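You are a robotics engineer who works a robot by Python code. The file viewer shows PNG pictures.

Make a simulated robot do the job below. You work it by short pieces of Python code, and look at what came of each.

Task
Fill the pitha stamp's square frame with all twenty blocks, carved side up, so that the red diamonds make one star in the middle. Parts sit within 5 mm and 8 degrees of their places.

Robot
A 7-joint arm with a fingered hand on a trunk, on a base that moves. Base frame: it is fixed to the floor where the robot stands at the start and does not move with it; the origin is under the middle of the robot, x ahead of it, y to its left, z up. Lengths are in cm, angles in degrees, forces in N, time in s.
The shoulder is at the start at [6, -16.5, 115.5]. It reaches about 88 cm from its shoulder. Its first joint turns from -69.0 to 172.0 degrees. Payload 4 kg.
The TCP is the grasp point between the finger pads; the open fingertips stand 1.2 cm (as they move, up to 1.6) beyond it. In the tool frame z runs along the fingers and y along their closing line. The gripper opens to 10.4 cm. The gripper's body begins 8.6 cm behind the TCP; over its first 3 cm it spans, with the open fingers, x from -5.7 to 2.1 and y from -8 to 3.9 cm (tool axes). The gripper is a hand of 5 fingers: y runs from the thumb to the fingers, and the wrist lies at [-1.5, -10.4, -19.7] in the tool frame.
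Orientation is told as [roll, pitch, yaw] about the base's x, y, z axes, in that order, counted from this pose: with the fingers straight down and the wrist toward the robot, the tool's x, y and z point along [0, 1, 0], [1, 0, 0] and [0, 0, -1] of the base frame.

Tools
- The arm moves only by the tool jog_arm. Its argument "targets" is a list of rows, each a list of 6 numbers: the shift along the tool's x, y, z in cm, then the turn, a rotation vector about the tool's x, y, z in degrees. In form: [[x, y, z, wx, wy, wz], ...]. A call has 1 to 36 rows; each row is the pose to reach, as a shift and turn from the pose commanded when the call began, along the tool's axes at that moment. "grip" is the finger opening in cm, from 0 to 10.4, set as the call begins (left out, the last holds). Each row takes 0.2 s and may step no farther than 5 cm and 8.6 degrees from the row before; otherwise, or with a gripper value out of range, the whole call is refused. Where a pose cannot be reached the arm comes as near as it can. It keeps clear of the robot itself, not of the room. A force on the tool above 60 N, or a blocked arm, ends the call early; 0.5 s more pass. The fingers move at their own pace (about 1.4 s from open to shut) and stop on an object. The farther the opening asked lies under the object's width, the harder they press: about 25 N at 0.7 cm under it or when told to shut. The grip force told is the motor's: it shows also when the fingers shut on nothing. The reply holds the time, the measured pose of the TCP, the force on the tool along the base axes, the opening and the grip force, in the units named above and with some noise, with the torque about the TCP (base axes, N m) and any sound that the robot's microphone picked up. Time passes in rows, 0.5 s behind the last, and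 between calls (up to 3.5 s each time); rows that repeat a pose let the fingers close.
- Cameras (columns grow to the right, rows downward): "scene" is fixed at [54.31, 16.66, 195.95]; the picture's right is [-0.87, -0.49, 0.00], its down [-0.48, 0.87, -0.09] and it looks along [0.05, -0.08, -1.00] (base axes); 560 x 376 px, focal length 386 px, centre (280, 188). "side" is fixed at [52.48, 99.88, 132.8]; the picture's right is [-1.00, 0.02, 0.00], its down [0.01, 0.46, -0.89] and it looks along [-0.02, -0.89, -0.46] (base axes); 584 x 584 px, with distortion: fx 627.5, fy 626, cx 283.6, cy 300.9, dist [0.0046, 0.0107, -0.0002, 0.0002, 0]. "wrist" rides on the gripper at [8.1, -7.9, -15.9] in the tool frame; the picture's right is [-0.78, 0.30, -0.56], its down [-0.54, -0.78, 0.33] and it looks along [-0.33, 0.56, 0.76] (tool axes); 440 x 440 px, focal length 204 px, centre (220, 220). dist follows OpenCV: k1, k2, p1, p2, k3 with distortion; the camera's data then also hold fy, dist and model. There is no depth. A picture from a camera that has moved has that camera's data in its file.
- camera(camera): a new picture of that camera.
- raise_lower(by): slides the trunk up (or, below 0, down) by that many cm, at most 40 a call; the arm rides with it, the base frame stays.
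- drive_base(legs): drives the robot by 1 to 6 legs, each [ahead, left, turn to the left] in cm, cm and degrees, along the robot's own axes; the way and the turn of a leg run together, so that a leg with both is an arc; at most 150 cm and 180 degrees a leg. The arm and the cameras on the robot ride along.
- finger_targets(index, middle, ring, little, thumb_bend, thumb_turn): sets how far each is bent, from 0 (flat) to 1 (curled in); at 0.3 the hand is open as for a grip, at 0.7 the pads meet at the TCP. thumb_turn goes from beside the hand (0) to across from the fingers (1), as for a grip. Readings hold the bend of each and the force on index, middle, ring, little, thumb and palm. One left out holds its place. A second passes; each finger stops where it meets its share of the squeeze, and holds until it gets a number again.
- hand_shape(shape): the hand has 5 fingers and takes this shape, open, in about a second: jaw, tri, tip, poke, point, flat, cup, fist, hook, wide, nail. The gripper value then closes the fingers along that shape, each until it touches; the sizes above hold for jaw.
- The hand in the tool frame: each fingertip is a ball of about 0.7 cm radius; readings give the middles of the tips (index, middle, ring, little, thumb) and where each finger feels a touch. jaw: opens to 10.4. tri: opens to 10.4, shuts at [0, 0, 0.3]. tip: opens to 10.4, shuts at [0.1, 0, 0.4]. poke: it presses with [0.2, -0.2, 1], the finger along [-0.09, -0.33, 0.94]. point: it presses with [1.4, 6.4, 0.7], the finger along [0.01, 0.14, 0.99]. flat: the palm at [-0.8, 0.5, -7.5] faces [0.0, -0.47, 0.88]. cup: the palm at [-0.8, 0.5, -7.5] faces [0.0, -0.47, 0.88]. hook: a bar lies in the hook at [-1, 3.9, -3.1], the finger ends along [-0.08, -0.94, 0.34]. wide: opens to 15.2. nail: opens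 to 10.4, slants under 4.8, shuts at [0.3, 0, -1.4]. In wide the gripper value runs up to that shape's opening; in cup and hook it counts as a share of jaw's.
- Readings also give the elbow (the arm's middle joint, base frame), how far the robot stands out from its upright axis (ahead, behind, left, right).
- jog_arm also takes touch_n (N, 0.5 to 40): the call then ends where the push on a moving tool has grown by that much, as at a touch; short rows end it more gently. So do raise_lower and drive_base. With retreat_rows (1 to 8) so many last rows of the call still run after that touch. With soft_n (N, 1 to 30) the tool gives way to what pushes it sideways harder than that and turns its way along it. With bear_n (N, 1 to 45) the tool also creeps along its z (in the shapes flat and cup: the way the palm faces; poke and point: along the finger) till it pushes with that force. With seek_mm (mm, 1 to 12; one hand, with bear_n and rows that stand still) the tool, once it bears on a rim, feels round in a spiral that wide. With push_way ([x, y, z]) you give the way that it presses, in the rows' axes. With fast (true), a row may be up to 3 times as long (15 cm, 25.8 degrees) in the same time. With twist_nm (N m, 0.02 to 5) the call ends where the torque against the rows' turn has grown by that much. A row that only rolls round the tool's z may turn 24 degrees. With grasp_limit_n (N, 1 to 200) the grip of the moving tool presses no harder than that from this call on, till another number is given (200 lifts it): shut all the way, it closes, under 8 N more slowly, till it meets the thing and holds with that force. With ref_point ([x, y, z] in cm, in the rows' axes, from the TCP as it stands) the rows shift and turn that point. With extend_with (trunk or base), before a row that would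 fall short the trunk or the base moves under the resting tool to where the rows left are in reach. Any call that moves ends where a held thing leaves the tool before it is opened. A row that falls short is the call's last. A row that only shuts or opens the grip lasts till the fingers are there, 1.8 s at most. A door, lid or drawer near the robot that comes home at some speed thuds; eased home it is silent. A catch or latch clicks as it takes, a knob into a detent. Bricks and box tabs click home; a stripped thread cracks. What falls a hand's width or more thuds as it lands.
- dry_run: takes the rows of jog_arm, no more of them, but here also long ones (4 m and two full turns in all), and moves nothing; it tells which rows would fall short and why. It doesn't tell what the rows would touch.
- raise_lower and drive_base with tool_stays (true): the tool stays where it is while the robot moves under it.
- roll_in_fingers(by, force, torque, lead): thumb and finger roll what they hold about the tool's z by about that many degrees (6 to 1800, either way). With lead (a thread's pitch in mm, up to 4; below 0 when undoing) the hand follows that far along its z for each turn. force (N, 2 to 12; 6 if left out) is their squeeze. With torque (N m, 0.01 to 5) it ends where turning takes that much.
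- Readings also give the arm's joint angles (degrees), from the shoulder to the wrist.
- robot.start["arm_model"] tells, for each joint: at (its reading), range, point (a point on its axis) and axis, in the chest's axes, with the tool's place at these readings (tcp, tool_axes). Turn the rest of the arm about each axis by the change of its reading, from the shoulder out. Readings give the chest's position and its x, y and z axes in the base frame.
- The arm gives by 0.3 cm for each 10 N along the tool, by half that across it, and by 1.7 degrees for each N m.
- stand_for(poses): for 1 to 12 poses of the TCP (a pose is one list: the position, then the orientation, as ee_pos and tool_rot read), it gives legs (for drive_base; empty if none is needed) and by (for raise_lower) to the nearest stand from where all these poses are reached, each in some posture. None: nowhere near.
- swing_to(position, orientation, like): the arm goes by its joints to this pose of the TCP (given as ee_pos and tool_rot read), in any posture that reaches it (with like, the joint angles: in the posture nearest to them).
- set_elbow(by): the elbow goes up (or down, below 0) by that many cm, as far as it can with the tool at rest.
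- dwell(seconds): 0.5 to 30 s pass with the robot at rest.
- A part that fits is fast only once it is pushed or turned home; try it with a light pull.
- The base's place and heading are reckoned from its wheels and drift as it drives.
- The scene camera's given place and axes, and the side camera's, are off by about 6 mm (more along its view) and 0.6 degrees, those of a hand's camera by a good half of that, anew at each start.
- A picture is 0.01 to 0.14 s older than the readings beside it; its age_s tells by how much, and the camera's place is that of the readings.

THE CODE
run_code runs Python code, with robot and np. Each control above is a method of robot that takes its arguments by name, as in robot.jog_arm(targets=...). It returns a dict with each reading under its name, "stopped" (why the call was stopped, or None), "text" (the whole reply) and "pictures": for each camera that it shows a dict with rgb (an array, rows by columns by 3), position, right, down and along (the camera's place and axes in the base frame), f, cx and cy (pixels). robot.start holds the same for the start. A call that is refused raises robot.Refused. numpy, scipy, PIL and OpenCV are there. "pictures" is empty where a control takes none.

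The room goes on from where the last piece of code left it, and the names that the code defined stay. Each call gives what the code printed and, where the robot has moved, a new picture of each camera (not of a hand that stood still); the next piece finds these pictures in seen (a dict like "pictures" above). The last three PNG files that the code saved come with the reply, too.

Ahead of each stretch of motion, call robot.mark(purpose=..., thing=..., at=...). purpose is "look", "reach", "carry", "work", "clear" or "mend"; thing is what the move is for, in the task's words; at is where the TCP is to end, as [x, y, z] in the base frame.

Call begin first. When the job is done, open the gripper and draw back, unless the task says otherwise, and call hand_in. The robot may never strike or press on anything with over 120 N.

Request:
begin()

```text
The code runs in /workdir/runs/start0.
time: 0.0
ee_pos: [45.54, -25.5, 104.91]
tool_rot: [0.1, 0.1, 0.1]
contact_force: [-0.4, -0.1, -0.4]
ft_torque: [0.0, -0.02, 0.01]
finger_gap: 10.32
grip_force: 0.1
shape: jaw
bend: [0.3, 0.3, 0.3, 0.3, 0.3, 0.97]
finger forces: [0.0, 0.0, 0.0, 0.0, 0.0, 0.0]
fingertips: [[0.6, 5.83, 0.3], [-1.09, 5.84, 0.47], [-2.8, 5.82, 0.04], [-4.35, 5.64, -1.9], [-0.04, -5.85, 0.21]]
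joint angles: [-5.8, 126.7, 7.5, 129.0, 87.0, -42.4, 57.1]
elbow: [10.19, -43.74, 135.87]
trunk travel left (down, up): [-65.0, 26.0]
robot x, y, heading: [-0.13, 0.07, 0.2]
stands out: [53.2, 24.0, 24.0, 52.2]
chest position: [0.19, -0.37, 115.67]
chest axes: [[1.0, 0.0, -0.0014], [0.0, 1.0, 0.0032], [0.0014, -0.0032, 1.0]]
at 0 s; pictures: scene, wrist, side
```

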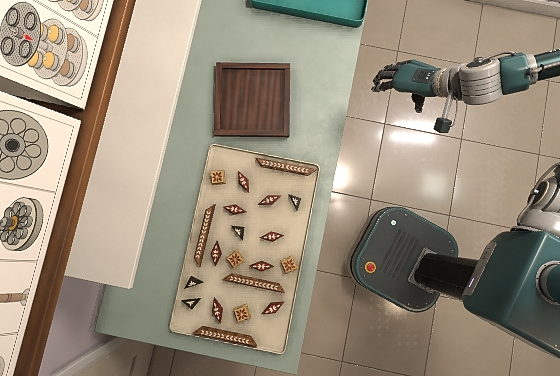

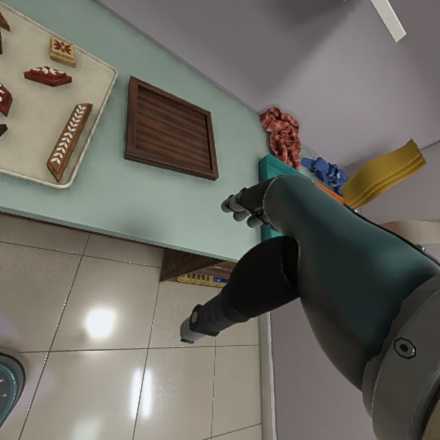

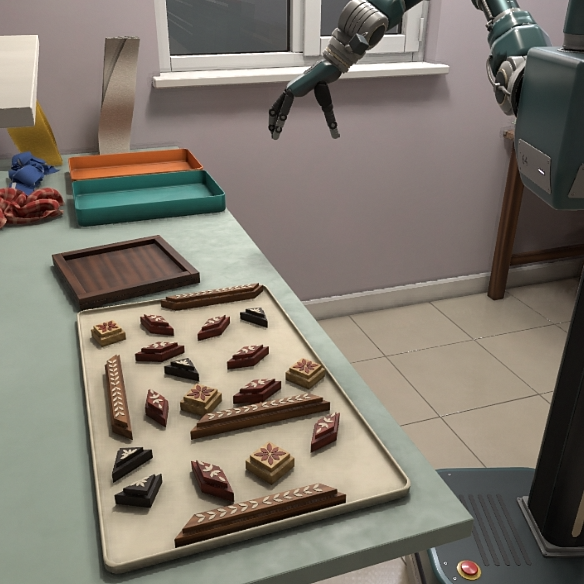

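```python
import numpy as np, cv2
from PIL import Image
print(robot.start.keys())
P=robot.start['pictures']
for k,v in P.items():
    print(k,{a:(b if a!='rgb' else b.shape) for a,b in v.items()})
print(robot.start['arm_model'])
def up(img,box,s,name):
    x0,y0,x1,y1=box
    c=img[y0:y1,x0:x1]
    Image.fromarray(cv2.resize(c,None,fx=s,fy=s,interpolation=cv2.INTER_CUBIC)).save(name)
up(P['scene']['rgb'],(150,130,340,370),5,'a.png')
up(P['side']['rgb'],(60,270,430,584),3,'b.png')
up(P['scene']['rgb'],(195,45,310,155),8,'c.png')
```

```text
dict_keys(['stopped', 'text', 'time', 'ee_pos', 'tool_rot', 'contact_force', 'ft_torque', 'finger_gap', 'grip_force', 'shape', 'bend', 'finger forces', 'fingertips', 'joint angles', 'elbow', 'trunk travel left (down, up)', 'robot x, y, heading', 'stands out', 'chest position', 'chest axes', 'pictures', 'arm_model'])
scene {'position': array([ 54.31,  16.66, 195.95]), 'right': array([-0.8737, -0.4864,  0.    ]), 'down': array([-0.4843,  0.8699, -0.0936]), 'along': array([ 0.0455, -0.0818, -0.9956]), 'f': 386.3, 'cx': 280.0, 'cy': 188.0, 'age_s': 0.054, 'rgb': (376, 560, 3)}
wrist {'position': array([ 37.73, -17.35, 120.8 ]), 'right': array([ 0.2981, -0.7764,  0.5553]), 'down': array([-0.776 , -0.5359, -0.3327]), 'along': array([ 0.5559, -0.3317, -0.7622]), 'f': 204.1, 'cx': 220.0, 'cy': 220.0, 'age_s': 0.051, 'rgb': (440, 440, 3)}
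side {'position': array([ 52.48,  99.88, 132.8 ]), 'right': array([-0.9997,  0.0246,  0.    ]), 'down': array([ 0.0113,  0.4573, -0.8892]), 'along': array([-0.0219, -0.889 , -0.4574]), 'f': 627.5, 'cx': 283.6, 'cy': 300.9, 'fy': 626.0, 'dist': array([ 0.0046,  0.0107, -0.0002,  0.0002,  0.    ]), 'model': 'radial', 'age_s': 0.028, 'rgb': (584, 584, 3)}
{'at': [-5.77, 126.66, 7.54, 129.03, 86.95, -42.42, 57.12], 'range': [[-66.0, 170.0], [-23.0, 147.0], [-147.0, 147.0], [2.0, 144.0], [-164.0, 164.0], [-115.0, 115.0], [-172.0, 172.0]], 'point': [[5.84, -9.13, 0.03], [5.84, -16.13, 0.05], [6.44, -24.3, 6.14], [9.85, -43.19, 20.35], [18.74, -38.55, 17.49], [34.78, -26.26, 9.41], [38.1, -26.28, 5.03]], 'axis': [[0.0, -1.0, 0.0032], [-0.9951, 0.0003, 0.0991], [0.0592, -0.8003, 0.5966], [-0.0517, 0.5944, 0.8025], [0.7371, 0.5649, -0.3709], [0.6701, -0.5399, 0.5094], [0.6031, -0.004, -0.7976]], 'slides': [False, False, False, False, False, False, False], 'tcp': [45.26, -24.86, -10.3], 'tool_axes': [[-0.0003, 1.0, -0.0053], [1.0, 0.0003, 0.0017], [0.0017, -0.0053, -1.0]]}
at 0 s; pictures: a.png, b.png, c.png
```

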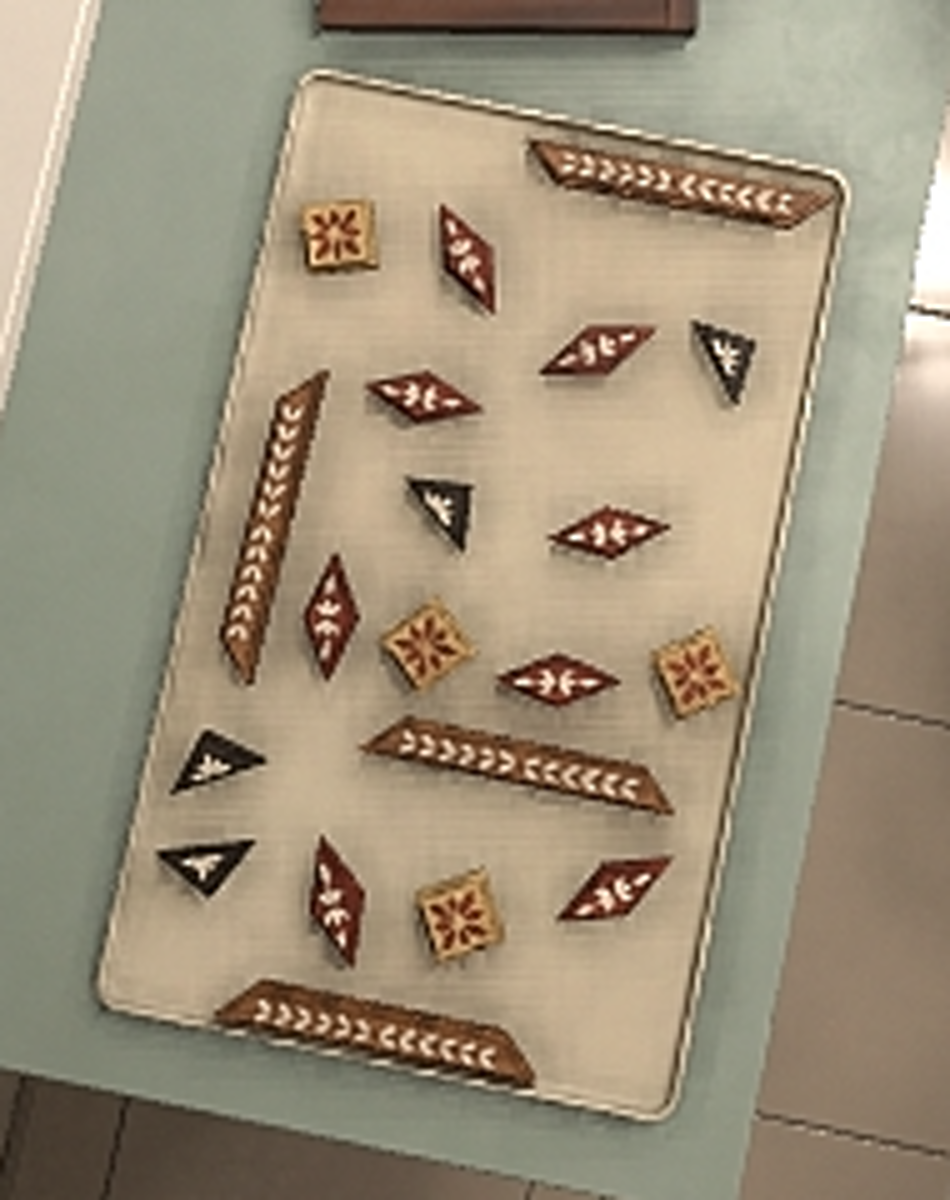

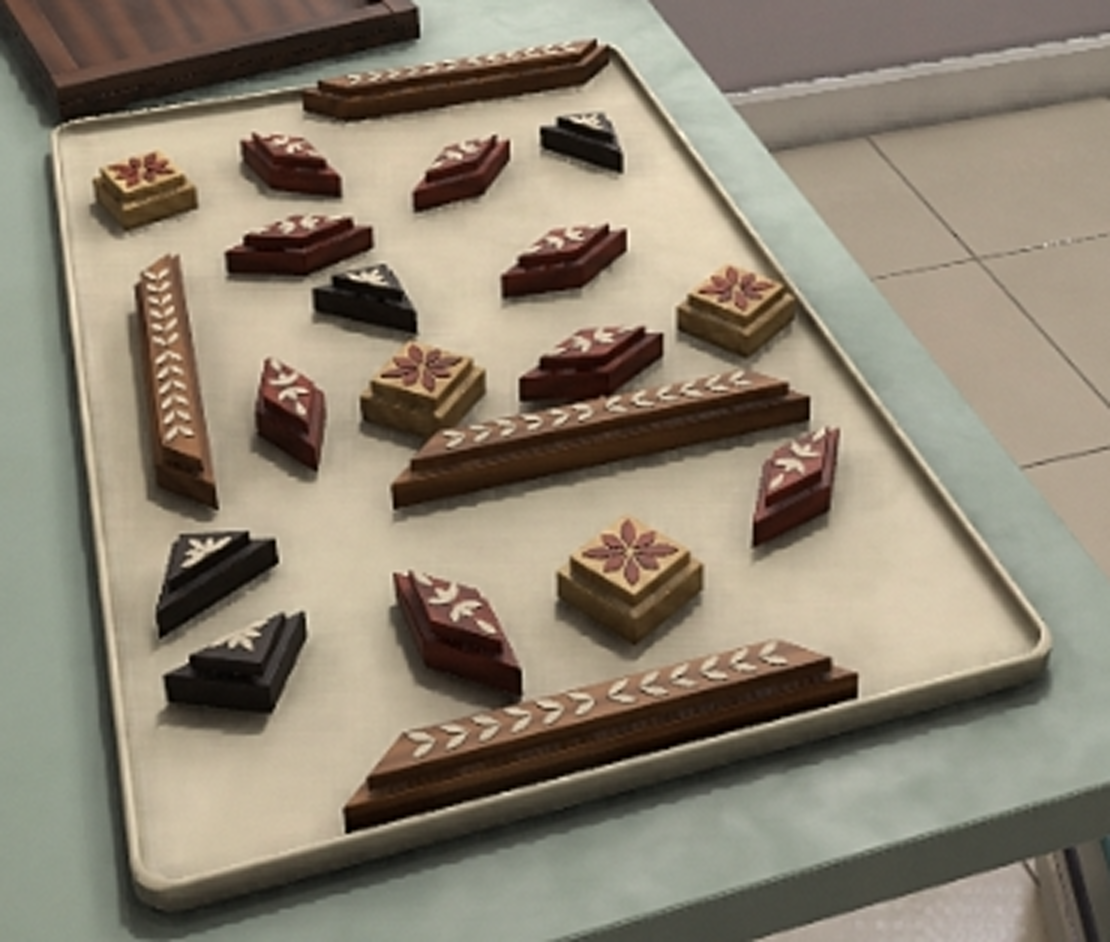

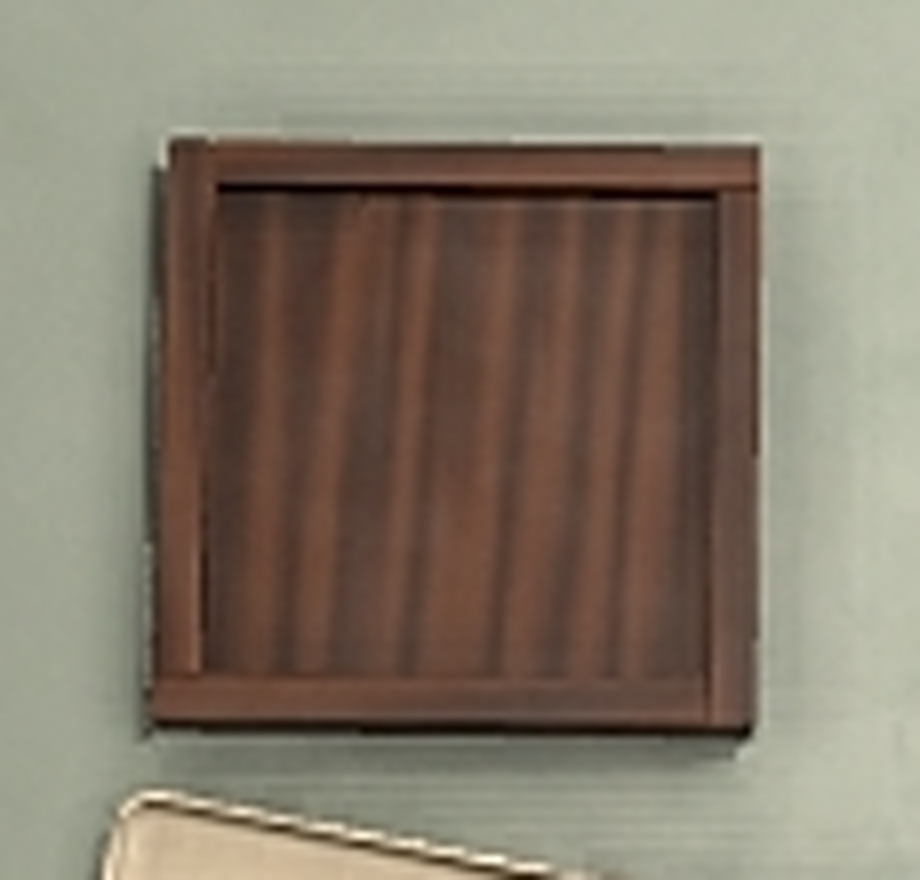

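```python
import time, os
print(os.getcwd())
def avg(cam,n=8):
    L=[]
    for i in range(n):
        r=robot.camera(camera=cam); p=r['pictures'][cam]; L.append(p['rgb'].astype(np.float32))
    q=dict(p); q['rgb']=np.mean(L,0); q['sd']=np.std(L,0).mean(); q['r']=r
    return q
t=time.time()
S0=avg('scene',12); D0=avg('side',12); W0=avg('wrist',8)
print(time.time()-t,S0['sd'],D0['sd'],W0['sd'])
print(W0['r']['text'])
def up(img,box,s,name,g=1.0):
    x0,y0,x1,y1=box
    c=np.clip(img[y0:y1,x0:x1].astype(np.float32),0,255)
    c=255*(c/255)**g
    Image.fromarray(np.clip(cv2.resize(c,None,fx=s,fy=s,interpolation=cv2.INTER_CUBIC),0,255).astype(np.uint8)).save(name)
up(W0['rgb'],(0,20,240,220),5,'a.png',0.8)
up(D0['rgb'],(40,225,290,345),5,'b.png',0.7)
up(D0['rgb'],(100,420,360,560),5,'c.png',0.7)
```

```text
/workdir/runs/start0
13.204036474227905 0.7503274 0.7645114 6.909519
taken
at 0 s; pictures: a.png, b.png, c.png
```

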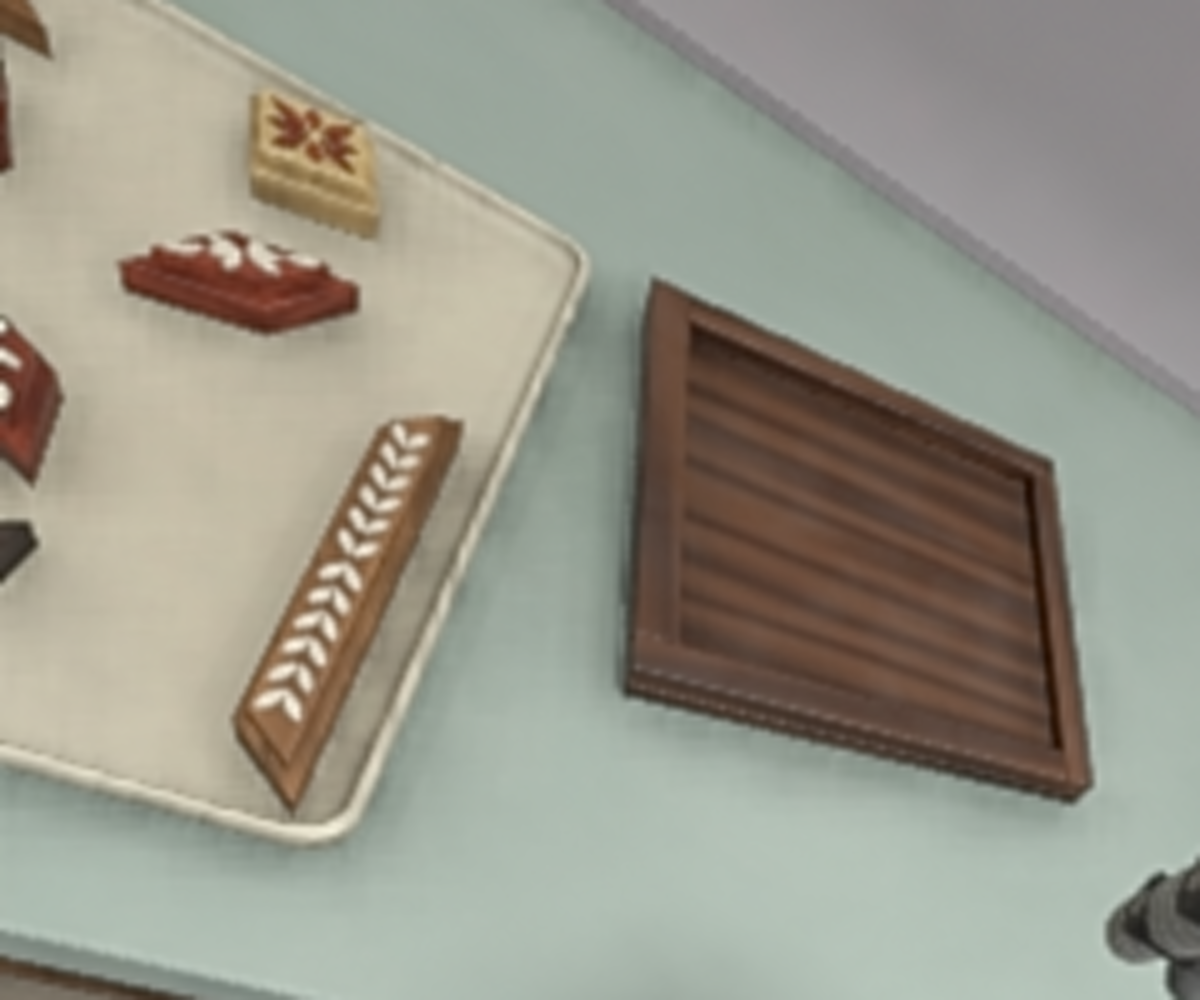

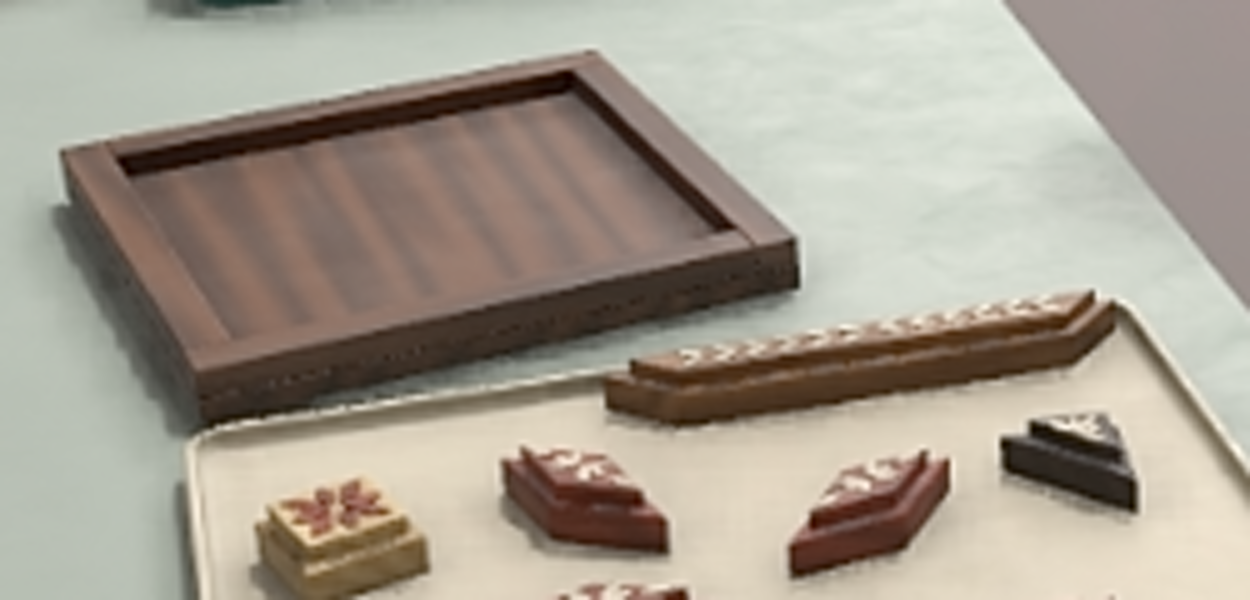

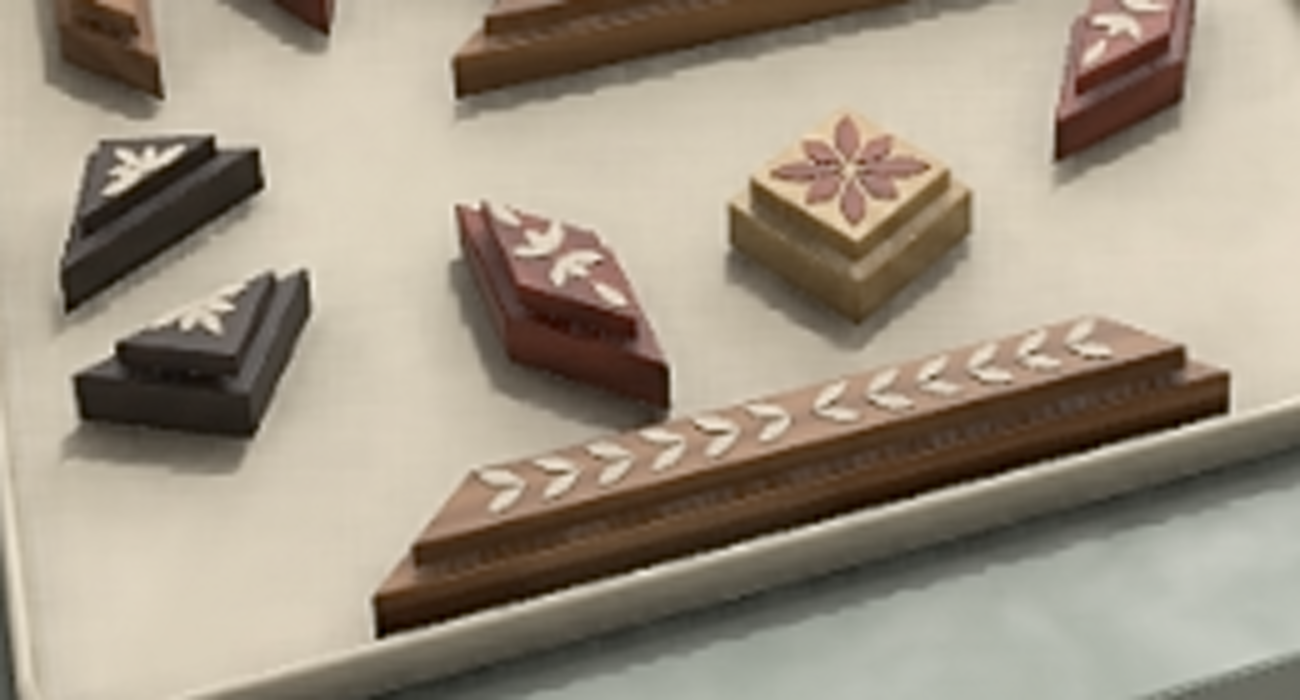

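```python
from scipy.spatial.transform import Rotation as Rot
from scipy.optimize import least_squares
def camR(c):
    M=np.array([c['right'],c['down'],c['along']],float)
    U,s,Vt=np.linalg.svd(M); return U@Vt
def proj(c,X):
    X=np.atleast_2d(np.asarray(X,float))
    Y=(X-np.asarray(c['position']))@camR(c).T
    x=Y[:,0]/Y[:,2]; y=Y[:,1]/Y[:,2]
    if 'dist' in c:
        k1,k2,p1,p2,k3=c['dist']; r2=x*x+y*y; f=1+k1*r2+k2*r2*r2+k3*r2**3
        x,y=x*f+2*p1*x*y+p2*(r2+2*x*x), y*f+p1*(r2+2*y*y)+2*p2*x*y
    return np.stack([c['f']*x+c['cx'],c.get('fy',c['f'])*y+c['cy']],1)
def ray(c,uv):
    x=(uv[0]-c['cx'])/c['f']; y=(uv[1]-c['cy'])/c.get('fy',c['f'])
    if 'dist' in c:
        k1,k2,p1,p2,k3=c['dist']; x0,y0=x,y
        for i in range(5):
            r2=x*x+y*y; f=1+k1*r2+k2*r2*r2+k3*r2**3
            x,y=(x0-2*p1*x*y-p2*(r2+2*x*x))/f,(y0-p1*(r2+2*y*y)-2*p2*x*y)/f
    d=camR(c).T@np.array([x,y,1.]); return np.asarray(c['position'],float),d/np.linalg.norm(d)
def onz(c,uv,z):
    o,d=ray(c,uv); return o+d*(z-o[2])/d[2]
def tri(obs):
    A=np.zeros((3,3));b=np.zeros(3)
    for c,uv in obs:
        o,d=ray(c,uv); M=np.eye(3)-np.outer(d,d); A+=M; b+=M@o
    X=np.linalg.solve(A,b)
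    return X,[np.round(proj(c,X)[0]-uv,1) for c,uv in obs]
np.set_printoptions(precision=2,suppress=True,linewidth=160)
sc=np.array([(170,139),(762,147),(755,728),(152,719)])/8+(195,45)
sd=np.array([(60,151),(594,50),(797,238),(196,375)])/5+(40,225)
wr=np.array([(1052,460),(1091,785),(628,668),(654,278)])/5+(0,20)
XX=[]
for i in range(4):
    print(tri([(S0,sc[i]),(D0,sd[i])]),tri([(S0,sc[i]),(D0,sd[i]),(W0,wr[i])]))
    XX.append(tri([(S0,sc[i]),(D0,sd[i])])[0])
XX=np.array(XX); print([np.linalg.norm(XX[i]-XX[i-1]) for i in range(4)])
# square near the side camera
print(tri([(S0,np.array([459,918])/5+(150,130)),(D0,np.array([850,172])/5+(100,420))]))
print(tri([(S0,np.array([336,234])/5+(150,130)),(D0,np.array([332,507])/5+(40,225)),(W0,np.array([314,135])/5+(0,20))]))
up(S0['rgb'],(360,40,470,140),8,'a.png',0.7)
up(D0['rgb'],(250,40,380,160),8,'b.png',0.7)
up(W0['rgb'],(160,160,340,360),5,'c.png',0.7)
```

```text
(array([ 95.17, -16.33,  83.74]), [array([-1.5, -0.6]), array([2.5, 0.3])]) (array([ 95.55, -17.31,  83.29]), [array([-0.8, -3.3]), array([2.4, 0.5]), array([-2.6, -0.9])])
(array([ 75.59, -26.9 ,  83.79]), [array([-1.6, -0.7]), array([2.5, 0.2])]) (array([ 75.79, -27.9 ,  83.41]), [array([-0.6, -3.3]), array([2.5, 0.1]), array([-2.9, -0.9])])
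(array([65.06, -7.34, 83.78]), [array([-1.7, -0.8]), array([2.9, 0.1])]) (array([65.27, -8.31, 83.11]), [array([-0.7, -3.4]), array([2.5, 1.1]), array([-3.8, -1.6])])
(array([84.68,  3.22, 83.62]), [array([-1.6, -0.5]), array([3. , 0.3])]) (array([85.12,  2.32, 83.04]), [array([-1. , -3.4]), array([2.3, 0.9]), array([-3.7, -1.5])])
[np.float64(22.189320907996276), np.float64(22.245441390836117), np.float64(22.21475503732912), np.float64(22.280009803491264)]
(array([52.1 , 43.82, 84.12]), [array([-1.8, -1. ]), array([ 5. , -0.2])])
(array([77.92, 12.88, 83.55]), [array([-1.3, -3.1]), array([3. , 1.6]), array([-4.2, -2.4])])
at 0 s; pictures: a.png, b.png, c.png
```

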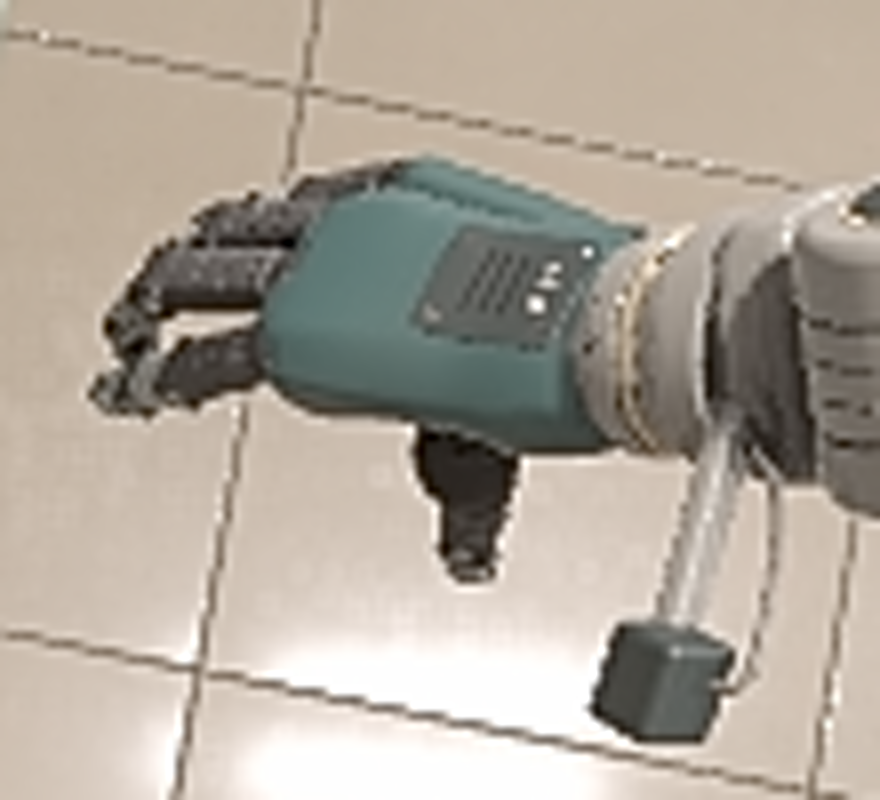

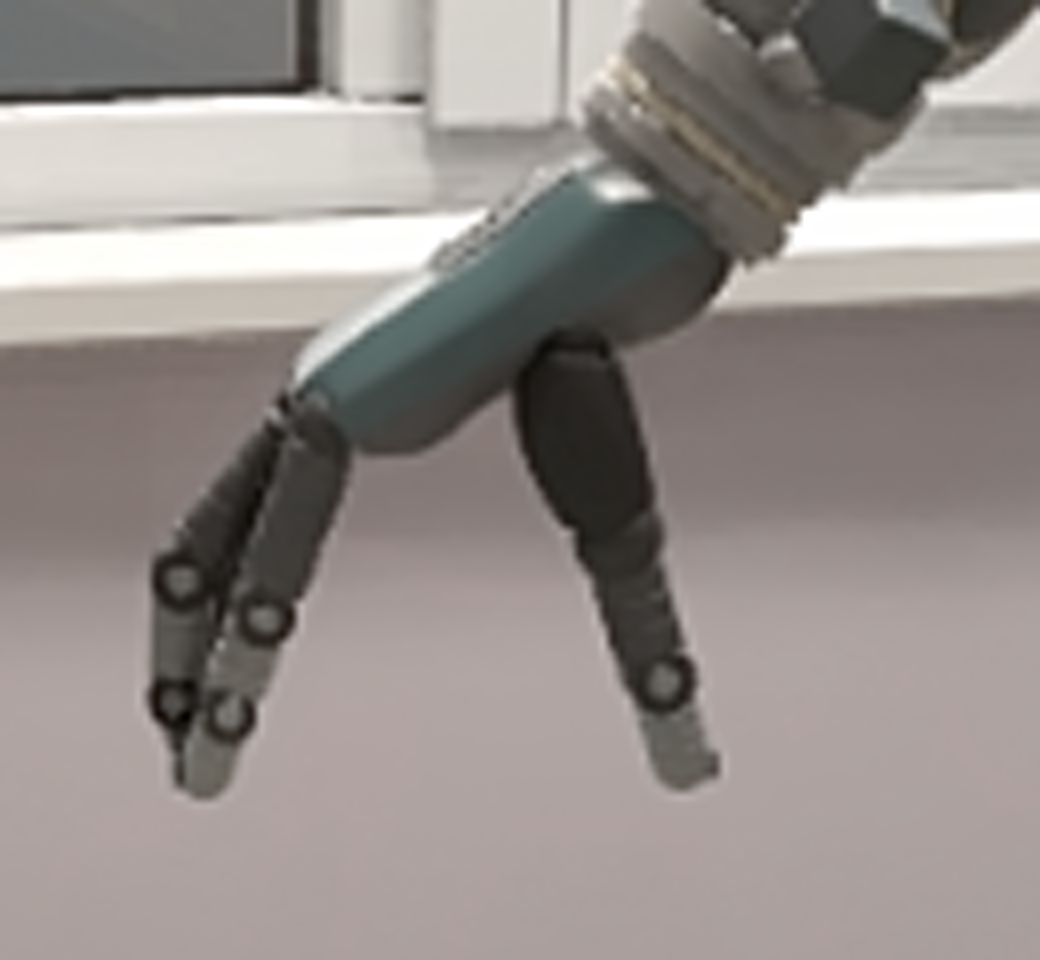

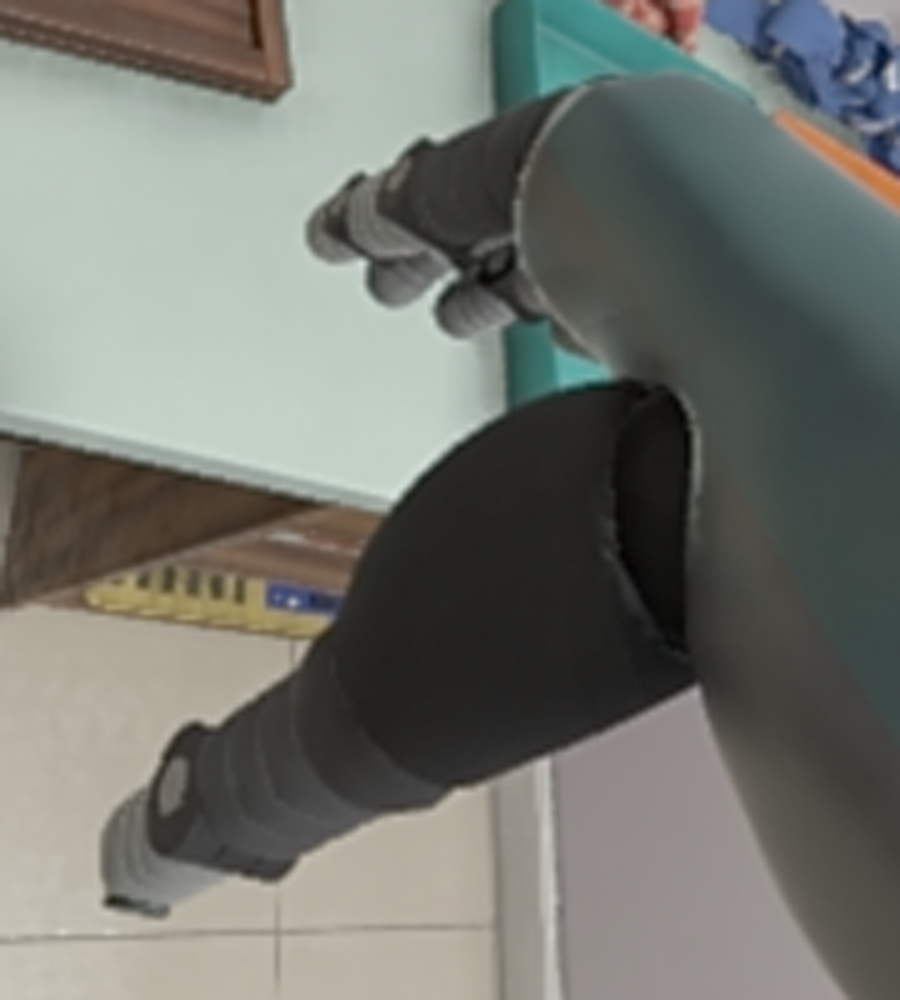

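```python
def rect(c,z,x0,x1,y0,y1,s,img=None):
    # top view: x up, y left
    xs=np.arange(x1,x0,-1/s)-0.5/s; ys=np.arange(y1,y0,-1/s)-0.5/s
    Xg,Yg=np.meshgrid(xs,ys,indexing='ij')
    uv=proj(c,np.stack([Xg.ravel(),Yg.ravel(),np.full(Xg.size,z)],1))-0.5
    im=c['rgb'] if img is None else img
    return cv2.remap(im.astype(np.float32),uv[:,0].reshape(Xg.shape).astype(np.float32),uv[:,1].reshape(Xg.shape).astype(np.float32),cv2.INTER_CUBIC)
def save(im,name,g=1.0):
    Image.fromarray(np.clip(255*(np.clip(im,0,255)/255)**g,0,255).astype(np.uint8)).save(name)
im=rect(S0,82.5,-30,130,-70,80,7)
im=np.ascontiguousarray(np.clip(im,0,255).astype(np.uint8))
for x in range(-30,131,10):
    cv2.line(im,(0,(130-x)*7),(15,(130-x)*7),(255,0,0),1); cv2.putText(im,str(x),(16,(130-x)*7+4),0,0.45,(255,0,0),1)
for y in range(-70,81,10):
    cv2.line(im,((80-y)*7,0),((80-y)*7,15),(255,0,0),1); cv2.putText(im,str(y),((80-y)*7-8,28),0,0.45,(255,0,0),1)
save(im,'a.png')
for uv in [(366,0),(300,372),(96,331),(201,0)]: print(onz(S0,uv,81.6))
for uv in [(158,287),(64,276),(118,10)]: print(onz(S0,uv,120))
print(tri([(S0,(158,287)),(D0,(34,107))]))
up(D0['rgb'],(0,0,584,584),2,'b.png')
up(S0['rgb'],(0,0,560,376),2,'c.png')
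```

```text
[ 64.74 -57.17  81.6 ]
[28.98 50.45 81.6 ]
[85.65 69.04 81.6 ]
[109.66 -32.17  81.6 ]
[ 69.01  38.62 120.  ]
[ 85.96  45.66 120.  ]
[104.95  -5.56 120.  ]
(array([ 71.37,  39.15, 121.57]), [array([-14.8,  -2.4]), array([31.5,  6.3])])
at 0 s; pictures: a.png, b.png, c.png
```

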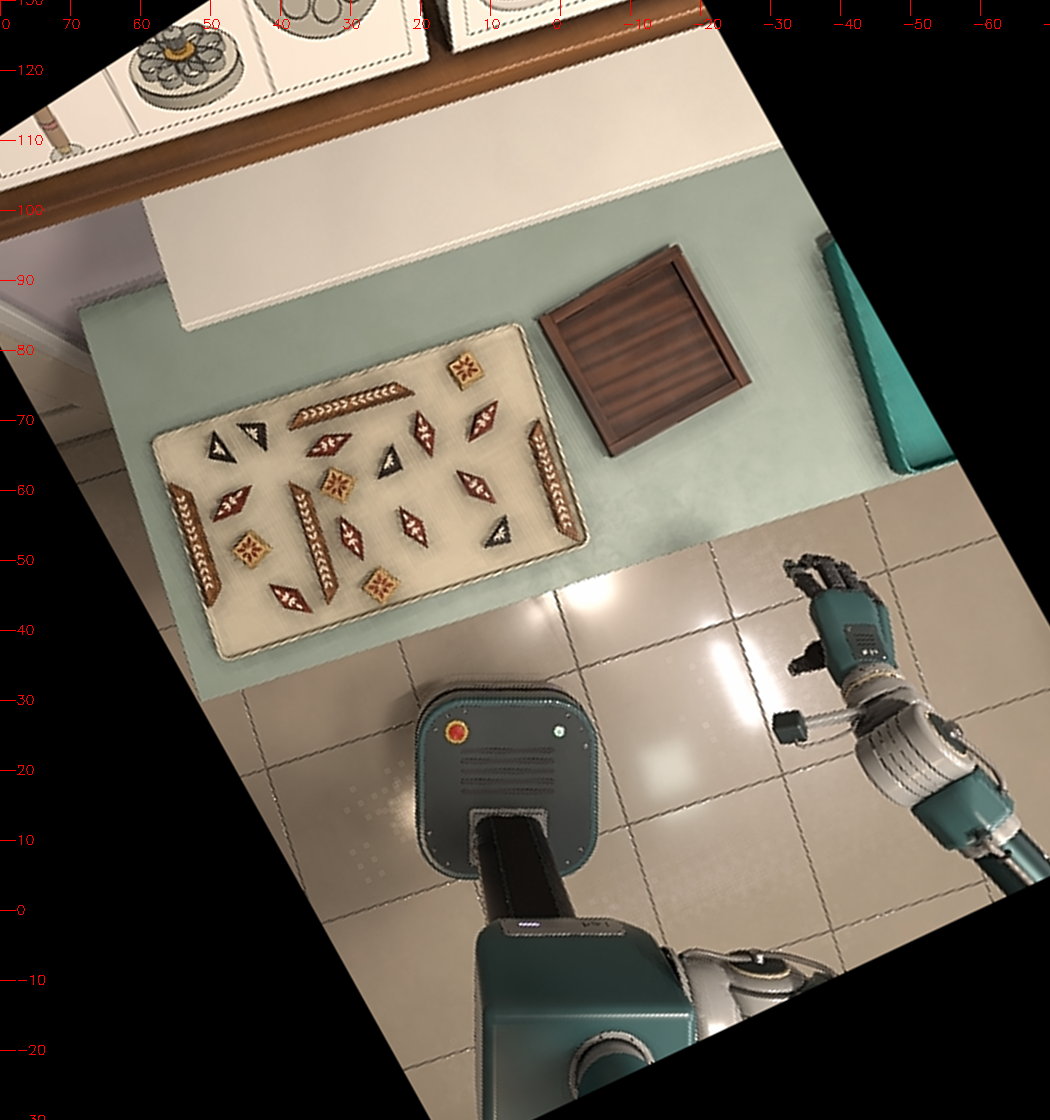

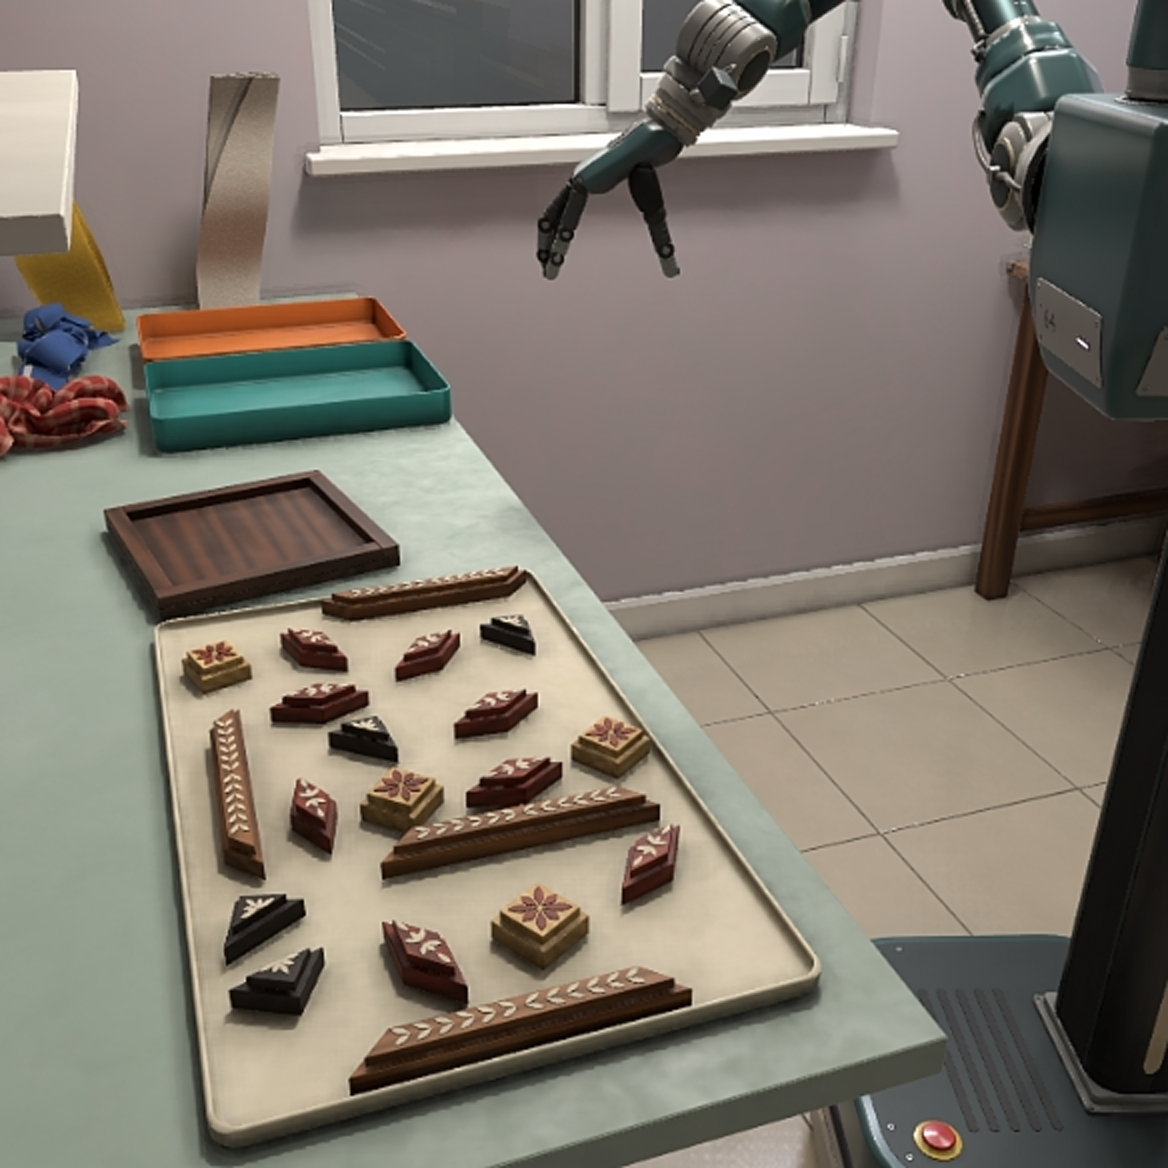

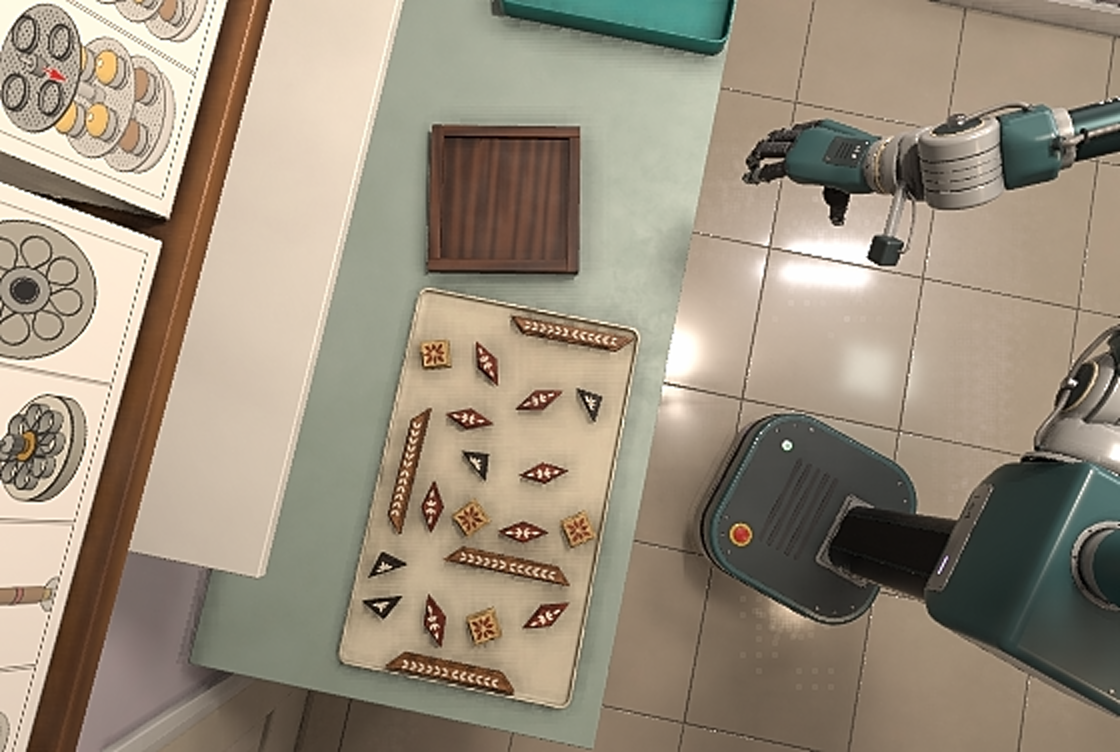

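```python
print('shelf',tri([(S0,(131.5,288.5)),(D0,(35,107.5))]))
lib=r'''
import numpy as np, cv2
from scipy import ndimage as ndi
def inset(P,d):
    P=np.asarray(P,float); n=len(P); out=[]
    for i in range(n):
        a,b,c=P[i-1],P[i],P[(i+1)%n]
        e1=(b-a)/np.linalg.norm(b-a); e2=(c-b)/np.linalg.norm(c-b)
        n1=np.array([-e1[1],e1[0]]); n2=np.array([-e2[1],e2[0]])
        out.append(b+d*(n1+n2)/(1+n1@n2))
    return np.array(out)
def poly(kind,G):
    a=G['a']; c,s=np.cos(np.pi/8),np.sin(np.pi/8)
    if kind=='D': P=[(a*c,0),(0,a*s),(-a*c,0),(0,-a*s)]
    if kind=='S': P=[(a/2,-a/2),(a/2,a/2),(-a/2,a/2),(-a/2,-a/2)]
    if kind=='T':  # origin at incentre, apex toward +y, hypotenuse toward -y
        h=a/np.sqrt(2); r=a*(1-1/np.sqrt(2)); P=[(-h,-r),(h,-r),(0,h-r)]
    if kind=='B':  # short side toward +y
        w=G['w']; L=a*(2+np.sqrt(2))/2; P=[(-L-w,-w/2),(L+w,-w/2),(L,w/2),(-L,w/2)]
    return np.array(P,float)
def R2(t):
    t=np.radians(t); return np.array([[np.cos(t),-np.sin(t)],[np.sin(t),np.cos(t)]])
def prisms(kind,G):
    P=poly(kind,G)
    return [(inset(P,G['g']),0,G['h1']),(inset(P,G['d']),G['h1'],G['h2'])]
'''
open('lib1.py','w').write(lib); exec(lib)
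G=dict(a=4.1,w=2.5,g=0.05,d=0.4,h1=1.2,h2=2.0)
# hand picked from the 5x scene crop: kind, centre, a point along local +x (D,S,B) or apex (T)
def sp(p,z=83.2): return onz(S0,np.array(p)/5+(150,130),z)[:2]
raw=[('D',(441,203),(495,315)),('D',(540,375),(657,326)),('D',(365,386),(484,408)),('D',(548,538),(672,526)),('D',(336,552),(327,681)),('D',(497,679),(621,682)),('D',(321,835),(353,968)),('D',(557,919),(674,856)),
('S',(300,204),(378,266)),('S',(380,645),(473,650)),('S',(651,653),(742,693)),('S',(414,894),(506,943)),
('T',(691,321),(738,406),(756,340)),('T',(405,477),(464,552),(473,484)),('T',(170,796),(268,761),(207,729)),('T',(156,852),(257,839),(208,897)),
('B',(526,139),(835,196),(670,205)),('B',(330,370),(251,688),(250,520)),('B',(358,748),(676,814),(525,740)),('B',(213,1019),(538,1087),(385,1005))]
BL=[]
for r in raw:
    k=r[0]; p,q=sp(r[1]),sp(r[2]); m=(p+q)/2; th=np.degrees(np.arctan2(*(q-p)[::-1]))
    if k=='S': th-=45
    if k in 'TB':
        v=sp(r[3])-m; n=R2(th)@[0,1]
        if n@v<0: th+=180; n=-n
        m=m+n*(1.2 if k=='T' else 1.25)
    BL.append([k,np.array([m[0],m[1],(th+180)%360-180])]); print(k,BL[-1][1],round(np.linalg.norm(q-p),2))
```

```text
shelf (array([ 73.14,  40.75, 122.28]), [array([-2.1, -0.3]), array([4.5, 1.2])])
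D [ 69.7   10.99 145.12] 7.36
D [  60.36   11.96 -128.12] 7.41
D [  67.91   19.27 -161.34] 7.07
D [  54.64   20.83 -145.41] 7.22
D [ 66.32  32.87 115.95] 7.37
D [  53.06   29.66 -152.26] 7.14
D [ 58.03  46.61 133.78] 7.64
D [  44.55   38.22 -123.15] 7.53
S [ 77.02  13.45 125.76] 5.92
S [ 60.65  31.74 161.07] 5.37
S [ 46.36  25.44 140.65] 5.7
S [ 51.44  44.03 136.78] 5.92
T [ 53.44   8.31 147.89] 5.67
T [ 63.58  23.79 157.84] 5.54
T [  68.26   43.16 -131.45] 5.91
T [65.38 48.51 36.3 ] 5.8
B [61.04  1.37 18.54] 18.53
B [ 72.12  29.96 -74.  ] 18.79
B [  52.77   34.59 -162.39] 18.61
B [  52.34   51.61 -162.32] 18.79
at 0 s; pictures: none, as the robot has not moved
```

```python
lib=r'''
def place(pr,pose,z):
    return [(P@R2(pose[2]).T+pose[:2],z+z0,z+z1) for P,z0,z1 in pr]
def occluded(o,X,solids,eps=0.02):
    occ=np.zeros(len(X),bool); D=X-o
    for P,z0,z1 in solids:
        E=np.roll(P,-1,0)-P; N=np.stack([E[:,1],-E[:,0],0*E[:,0]],1); N/=np.linalg.norm(N,axis=1)[:,None]
        b=(N[:,:2]*P).sum(1); N=np.vstack([N,[0,0,1],[0,0,-1]]); b=np.r_[b,z1,-z0+eps]-eps
        den=D@N.T; num=b-N@o
        with np.errstate(divide='ignore',invalid='ignore'): t=num/den
        t0=np.max(np.where(den<0,t,-1e9),1); t1=np.min(np.where(den>0,t,1e9),1)
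        occ|=(t0<t1)&(t0<1)&(t1>0)
    return occ
def edges(sol):
    # list of 3D segments + tags
    E=[];T=[]
    for j,(P,z0,z1) in enumerate(sol):
        n=len(P)
        for i in range(n):
            a,b=P[i],P[(i+1)%n]
            E.append([np.r_[a,z1],np.r_[b,z1]]);T.append((j,'t',i))
            E.append([np.r_[a,z0],np.r_[b,z0]]);T.append((j,'b',i))
            E.append([np.r_[a,z0],np.r_[a,z1]]);T.append((j,'v',i))
    return np.array(E),T
def samp(img,uv):
    sh=uv.shape[:-1]; u=uv.reshape(-1,2)
    return np.stack([ndi.map_coordinates(img[:,:,k],[u[:,1]-0.5,u[:,0]-0.5],order=3,mode='nearest',prefilter=False) for k in range(3)],-1).reshape(*sh,3)
def spl(c):
    if 'spl' not in c: c['spl']=np.stack([ndi.spline_filter(c['rgb'][:,:,k].astype(float),3) for k in range(3)],-1)
    return c['spl']
def measure(c,E,solids,rng=2.0,step=1.5,use=None,minc=6,mask=None,endpx=1.5):
    ei=[];tt=[]
    for k,e in enumerate(E):
        if use is not None and not use[k]: continue
        if ((e-c['position'])@np.array(c['along'])).min()<3: continue
        u=proj(c,e); L=np.linalg.norm(u[1]-u[0])
        if L<2*endpx+0.5 or L>1500: continue
        n=max(1,int((L-2*endpx)/step)); t=(endpx+(np.arange(n)+0.5)*(L-2*endpx)/n)/L
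        ei+= [k]*n; tt+=list(t)
    if not ei: return None
    ei=np.array(ei);tt=np.array(tt)
    X=E[ei,0]+(E[ei,1]-E[ei,0])*tt[:,None]
    u=proj(c,X); H,Wd=c['rgb'].shape[:2]
    ok=~occluded(np.asarray(c['position'],float),X,solids)&(u[:,0]>4)&(u[:,0]<Wd-4)&(u[:,1]>4)&(u[:,1]<H-4)
    if mask is not None:
        ok&=~mask[np.clip(u[:,1].astype(int),0,H-1),np.clip(u[:,0].astype(int),0,Wd-1)]
    ei,tt,X,u=ei[ok],tt[ok],X[ok],u[ok]
    if len(ei)==0: return None
    d=proj(c,X+(E[ei,1]-E[ei,0])*0.01)-u; d/=np.linalg.norm(d,axis=1)[:,None]; n=np.stack([-d[:,1],d[:,0]],1)
    s=np.arange(-rng-0.5,rng+0.51,0.125)
    pr=sum(samp(spl(c),u[:,None]+n[:,None]*s[None,:,None]+d[:,None]*o) for o in (-0.7,0,0.7))/3
    g=np.linalg.norm(pr[:,8:]-pr[:,:-8],axis=2); s=s[4:-4]
    pk=np.zeros_like(g,bool); pk[:,1:-1]=(g[:,1:-1]>=g[:,:-2])&(g[:,1:-1]>g[:,2:])
    sc=g*pk*np.exp(-0.5*(s/(0.7*rng))**2); j=sc.argmax(1); ar=np.arange(len(j)); j=np.clip(j,1,len(s)-2)
    a,b,cc=g[ar,j-1],g[ar,j],g[ar,j+1]
    off=s[j]+0.125*0.5*(a-cc)/np.minimum(a-2*b+cc,-1e-6)
    ok=(sc[ar,j]>0)&(b>minc)
    return dict(ei=ei[ok],t=tt[ok],n=n[ok],uv=(u+n*off[:,None])[ok],w=np.minimum(b[ok]/40,1.0),g=b[ok])
def eres(c,E,m):
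    X=E[m['ei'],0]+(E[m['ei'],1]-E[m['ei'],0])*m['t'][:,None]
    return ((proj(c,X)-m['uv'])*m['n']).sum(1)*m['w']
def adj(c,p):
    q=dict(c); R=Rot.from_rotvec(np.radians(p[3:6])).as_matrix()
    q['position']=np.asarray(c['position'])+p[:3]
    for k in ('right','down','along'): q[k]=R@np.asarray(c[k])
    return q
def overlay(c,sols,box,s,name=None,g=0.8,occ=None,col=(0,255,255),pts=None):
    x0,y0,x1,y1=[int(v) for v in box]
    H,Wd=c['rgb'].shape[:2]; x0=max(x0,0);y0=max(y0,0);x1=min(x1,Wd);y1=min(y1,H)
    im=255*(np.clip(c['rgb'][y0:y1,x0:x1].astype(np.float32),0,255)/255)**g
    im=np.ascontiguousarray(np.clip(cv2.resize(im,None,fx=s,fy=s,interpolation=cv2.INTER_CUBIC),0,255).astype(np.uint8))
    if sols:
        E,T=edges(sols)
        for e in E:
            if ((e-c['position'])@np.array(c['along'])).min()<2: continue
            u=proj(c,e); n=int(min(np.linalg.norm(u[1]-u[0])*s/4,600))+2
            X=e[0]+(e[1]-e[0])*np.linspace(0,1,n)[:,None]
            X=X[~occluded(np.asarray(c['position'],float),X,sols if occ is None else occ)]
            if len(X)==0: continue
            u=np.floor((proj(c,X)-(x0,y0))*s).astype(int)
            u=u[(u[:,0]>=0)&(u[:,1]>=0)&(u[:,0]<im.shape[1])&(u[:,1]<im.shape[0])]
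            im[u[:,1],u[:,0]]=col
    if pts is not None:
        for u in (proj(c,pts)-(x0,y0))*s: cv2.drawMarker(im,(int(u[0]),int(u[1])),(255,255,0),cv2.MARKER_CROSS,9,1)
    if name: Image.fromarray(im).save(name)
    return im
'''
open('lib2.py','w').write(lib); exec(lib)
# first: relative pose of side camera from point pairs
pairs=[(sc[i],sd[i]) for i in range(4)]+[(np.array([459,918])/5+(150,130),np.array([850,172])/5+(100,420)),(np.array([336,234])/5+(150,130),np.array([332,507])/5+(40,225)),
 (np.array([695,673])/5+(150,130),np.array([735,287])/3+(60,270)),(np.array([426,646])/5+(150,130),np.array([423,365])/3+(60,270))]
def f(p):
    D=adj(D0,p[:6]); S=adj(S0,p[6:]); r=[]
    for a,b in pairs:
        X,_=tri([(S,a),(D,b)]); r+=list((proj(S,X)[0]-a)/0.3)+list((proj(D,X)[0]-b)/0.3)
    return np.r_[r,p/0.5]
o=least_squares(f,np.zeros(12)); print(o.x,o.cost)
pD,pS=o.x[:6],o.x[6:]
D1=adj(D0,pD);S1=adj(S0,pS)
for a,b in pairs: print(tri([(S1,a),(D1,b)]))
```

```text
[-0.18  0.04  0.06 -0.12  0.05 -0.13  0.18 -0.04 -0.06 -0.02 -0.26 -0.14] 1.5854079118221855
(array([ 95.19, -16.53,  84.08]), [array([0.1, 0. ]), array([-0.1, -0. ])])
(array([ 75.59, -26.95,  84.17]), [array([-0., -0.]), array([0.1, 0. ])])
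(array([65.13, -7.42, 84.08]), [array([-0., -0.]), array([0., 0.])])
(array([84.78,  3.  , 83.88]), [array([0.1, 0. ]), array([-0.1, -0. ])])
(array([52.3 , 43.7 , 84.22]), [array([-0., -0.]), array([ 0.1, -0. ])])
(array([77.69, 13.39, 84.42]), [array([-0.1, -0.1]), array([0.3, 0. ])])
(array([47.23, 25.32, 84.34]), [array([0., 0.]), array([-0.,  0.])])
(array([61.34, 31.41, 84.45]), [array([0.1, 0. ]), array([-0.2,  0. ])])
at 0 s; pictures: none, as the robot has not moved
```

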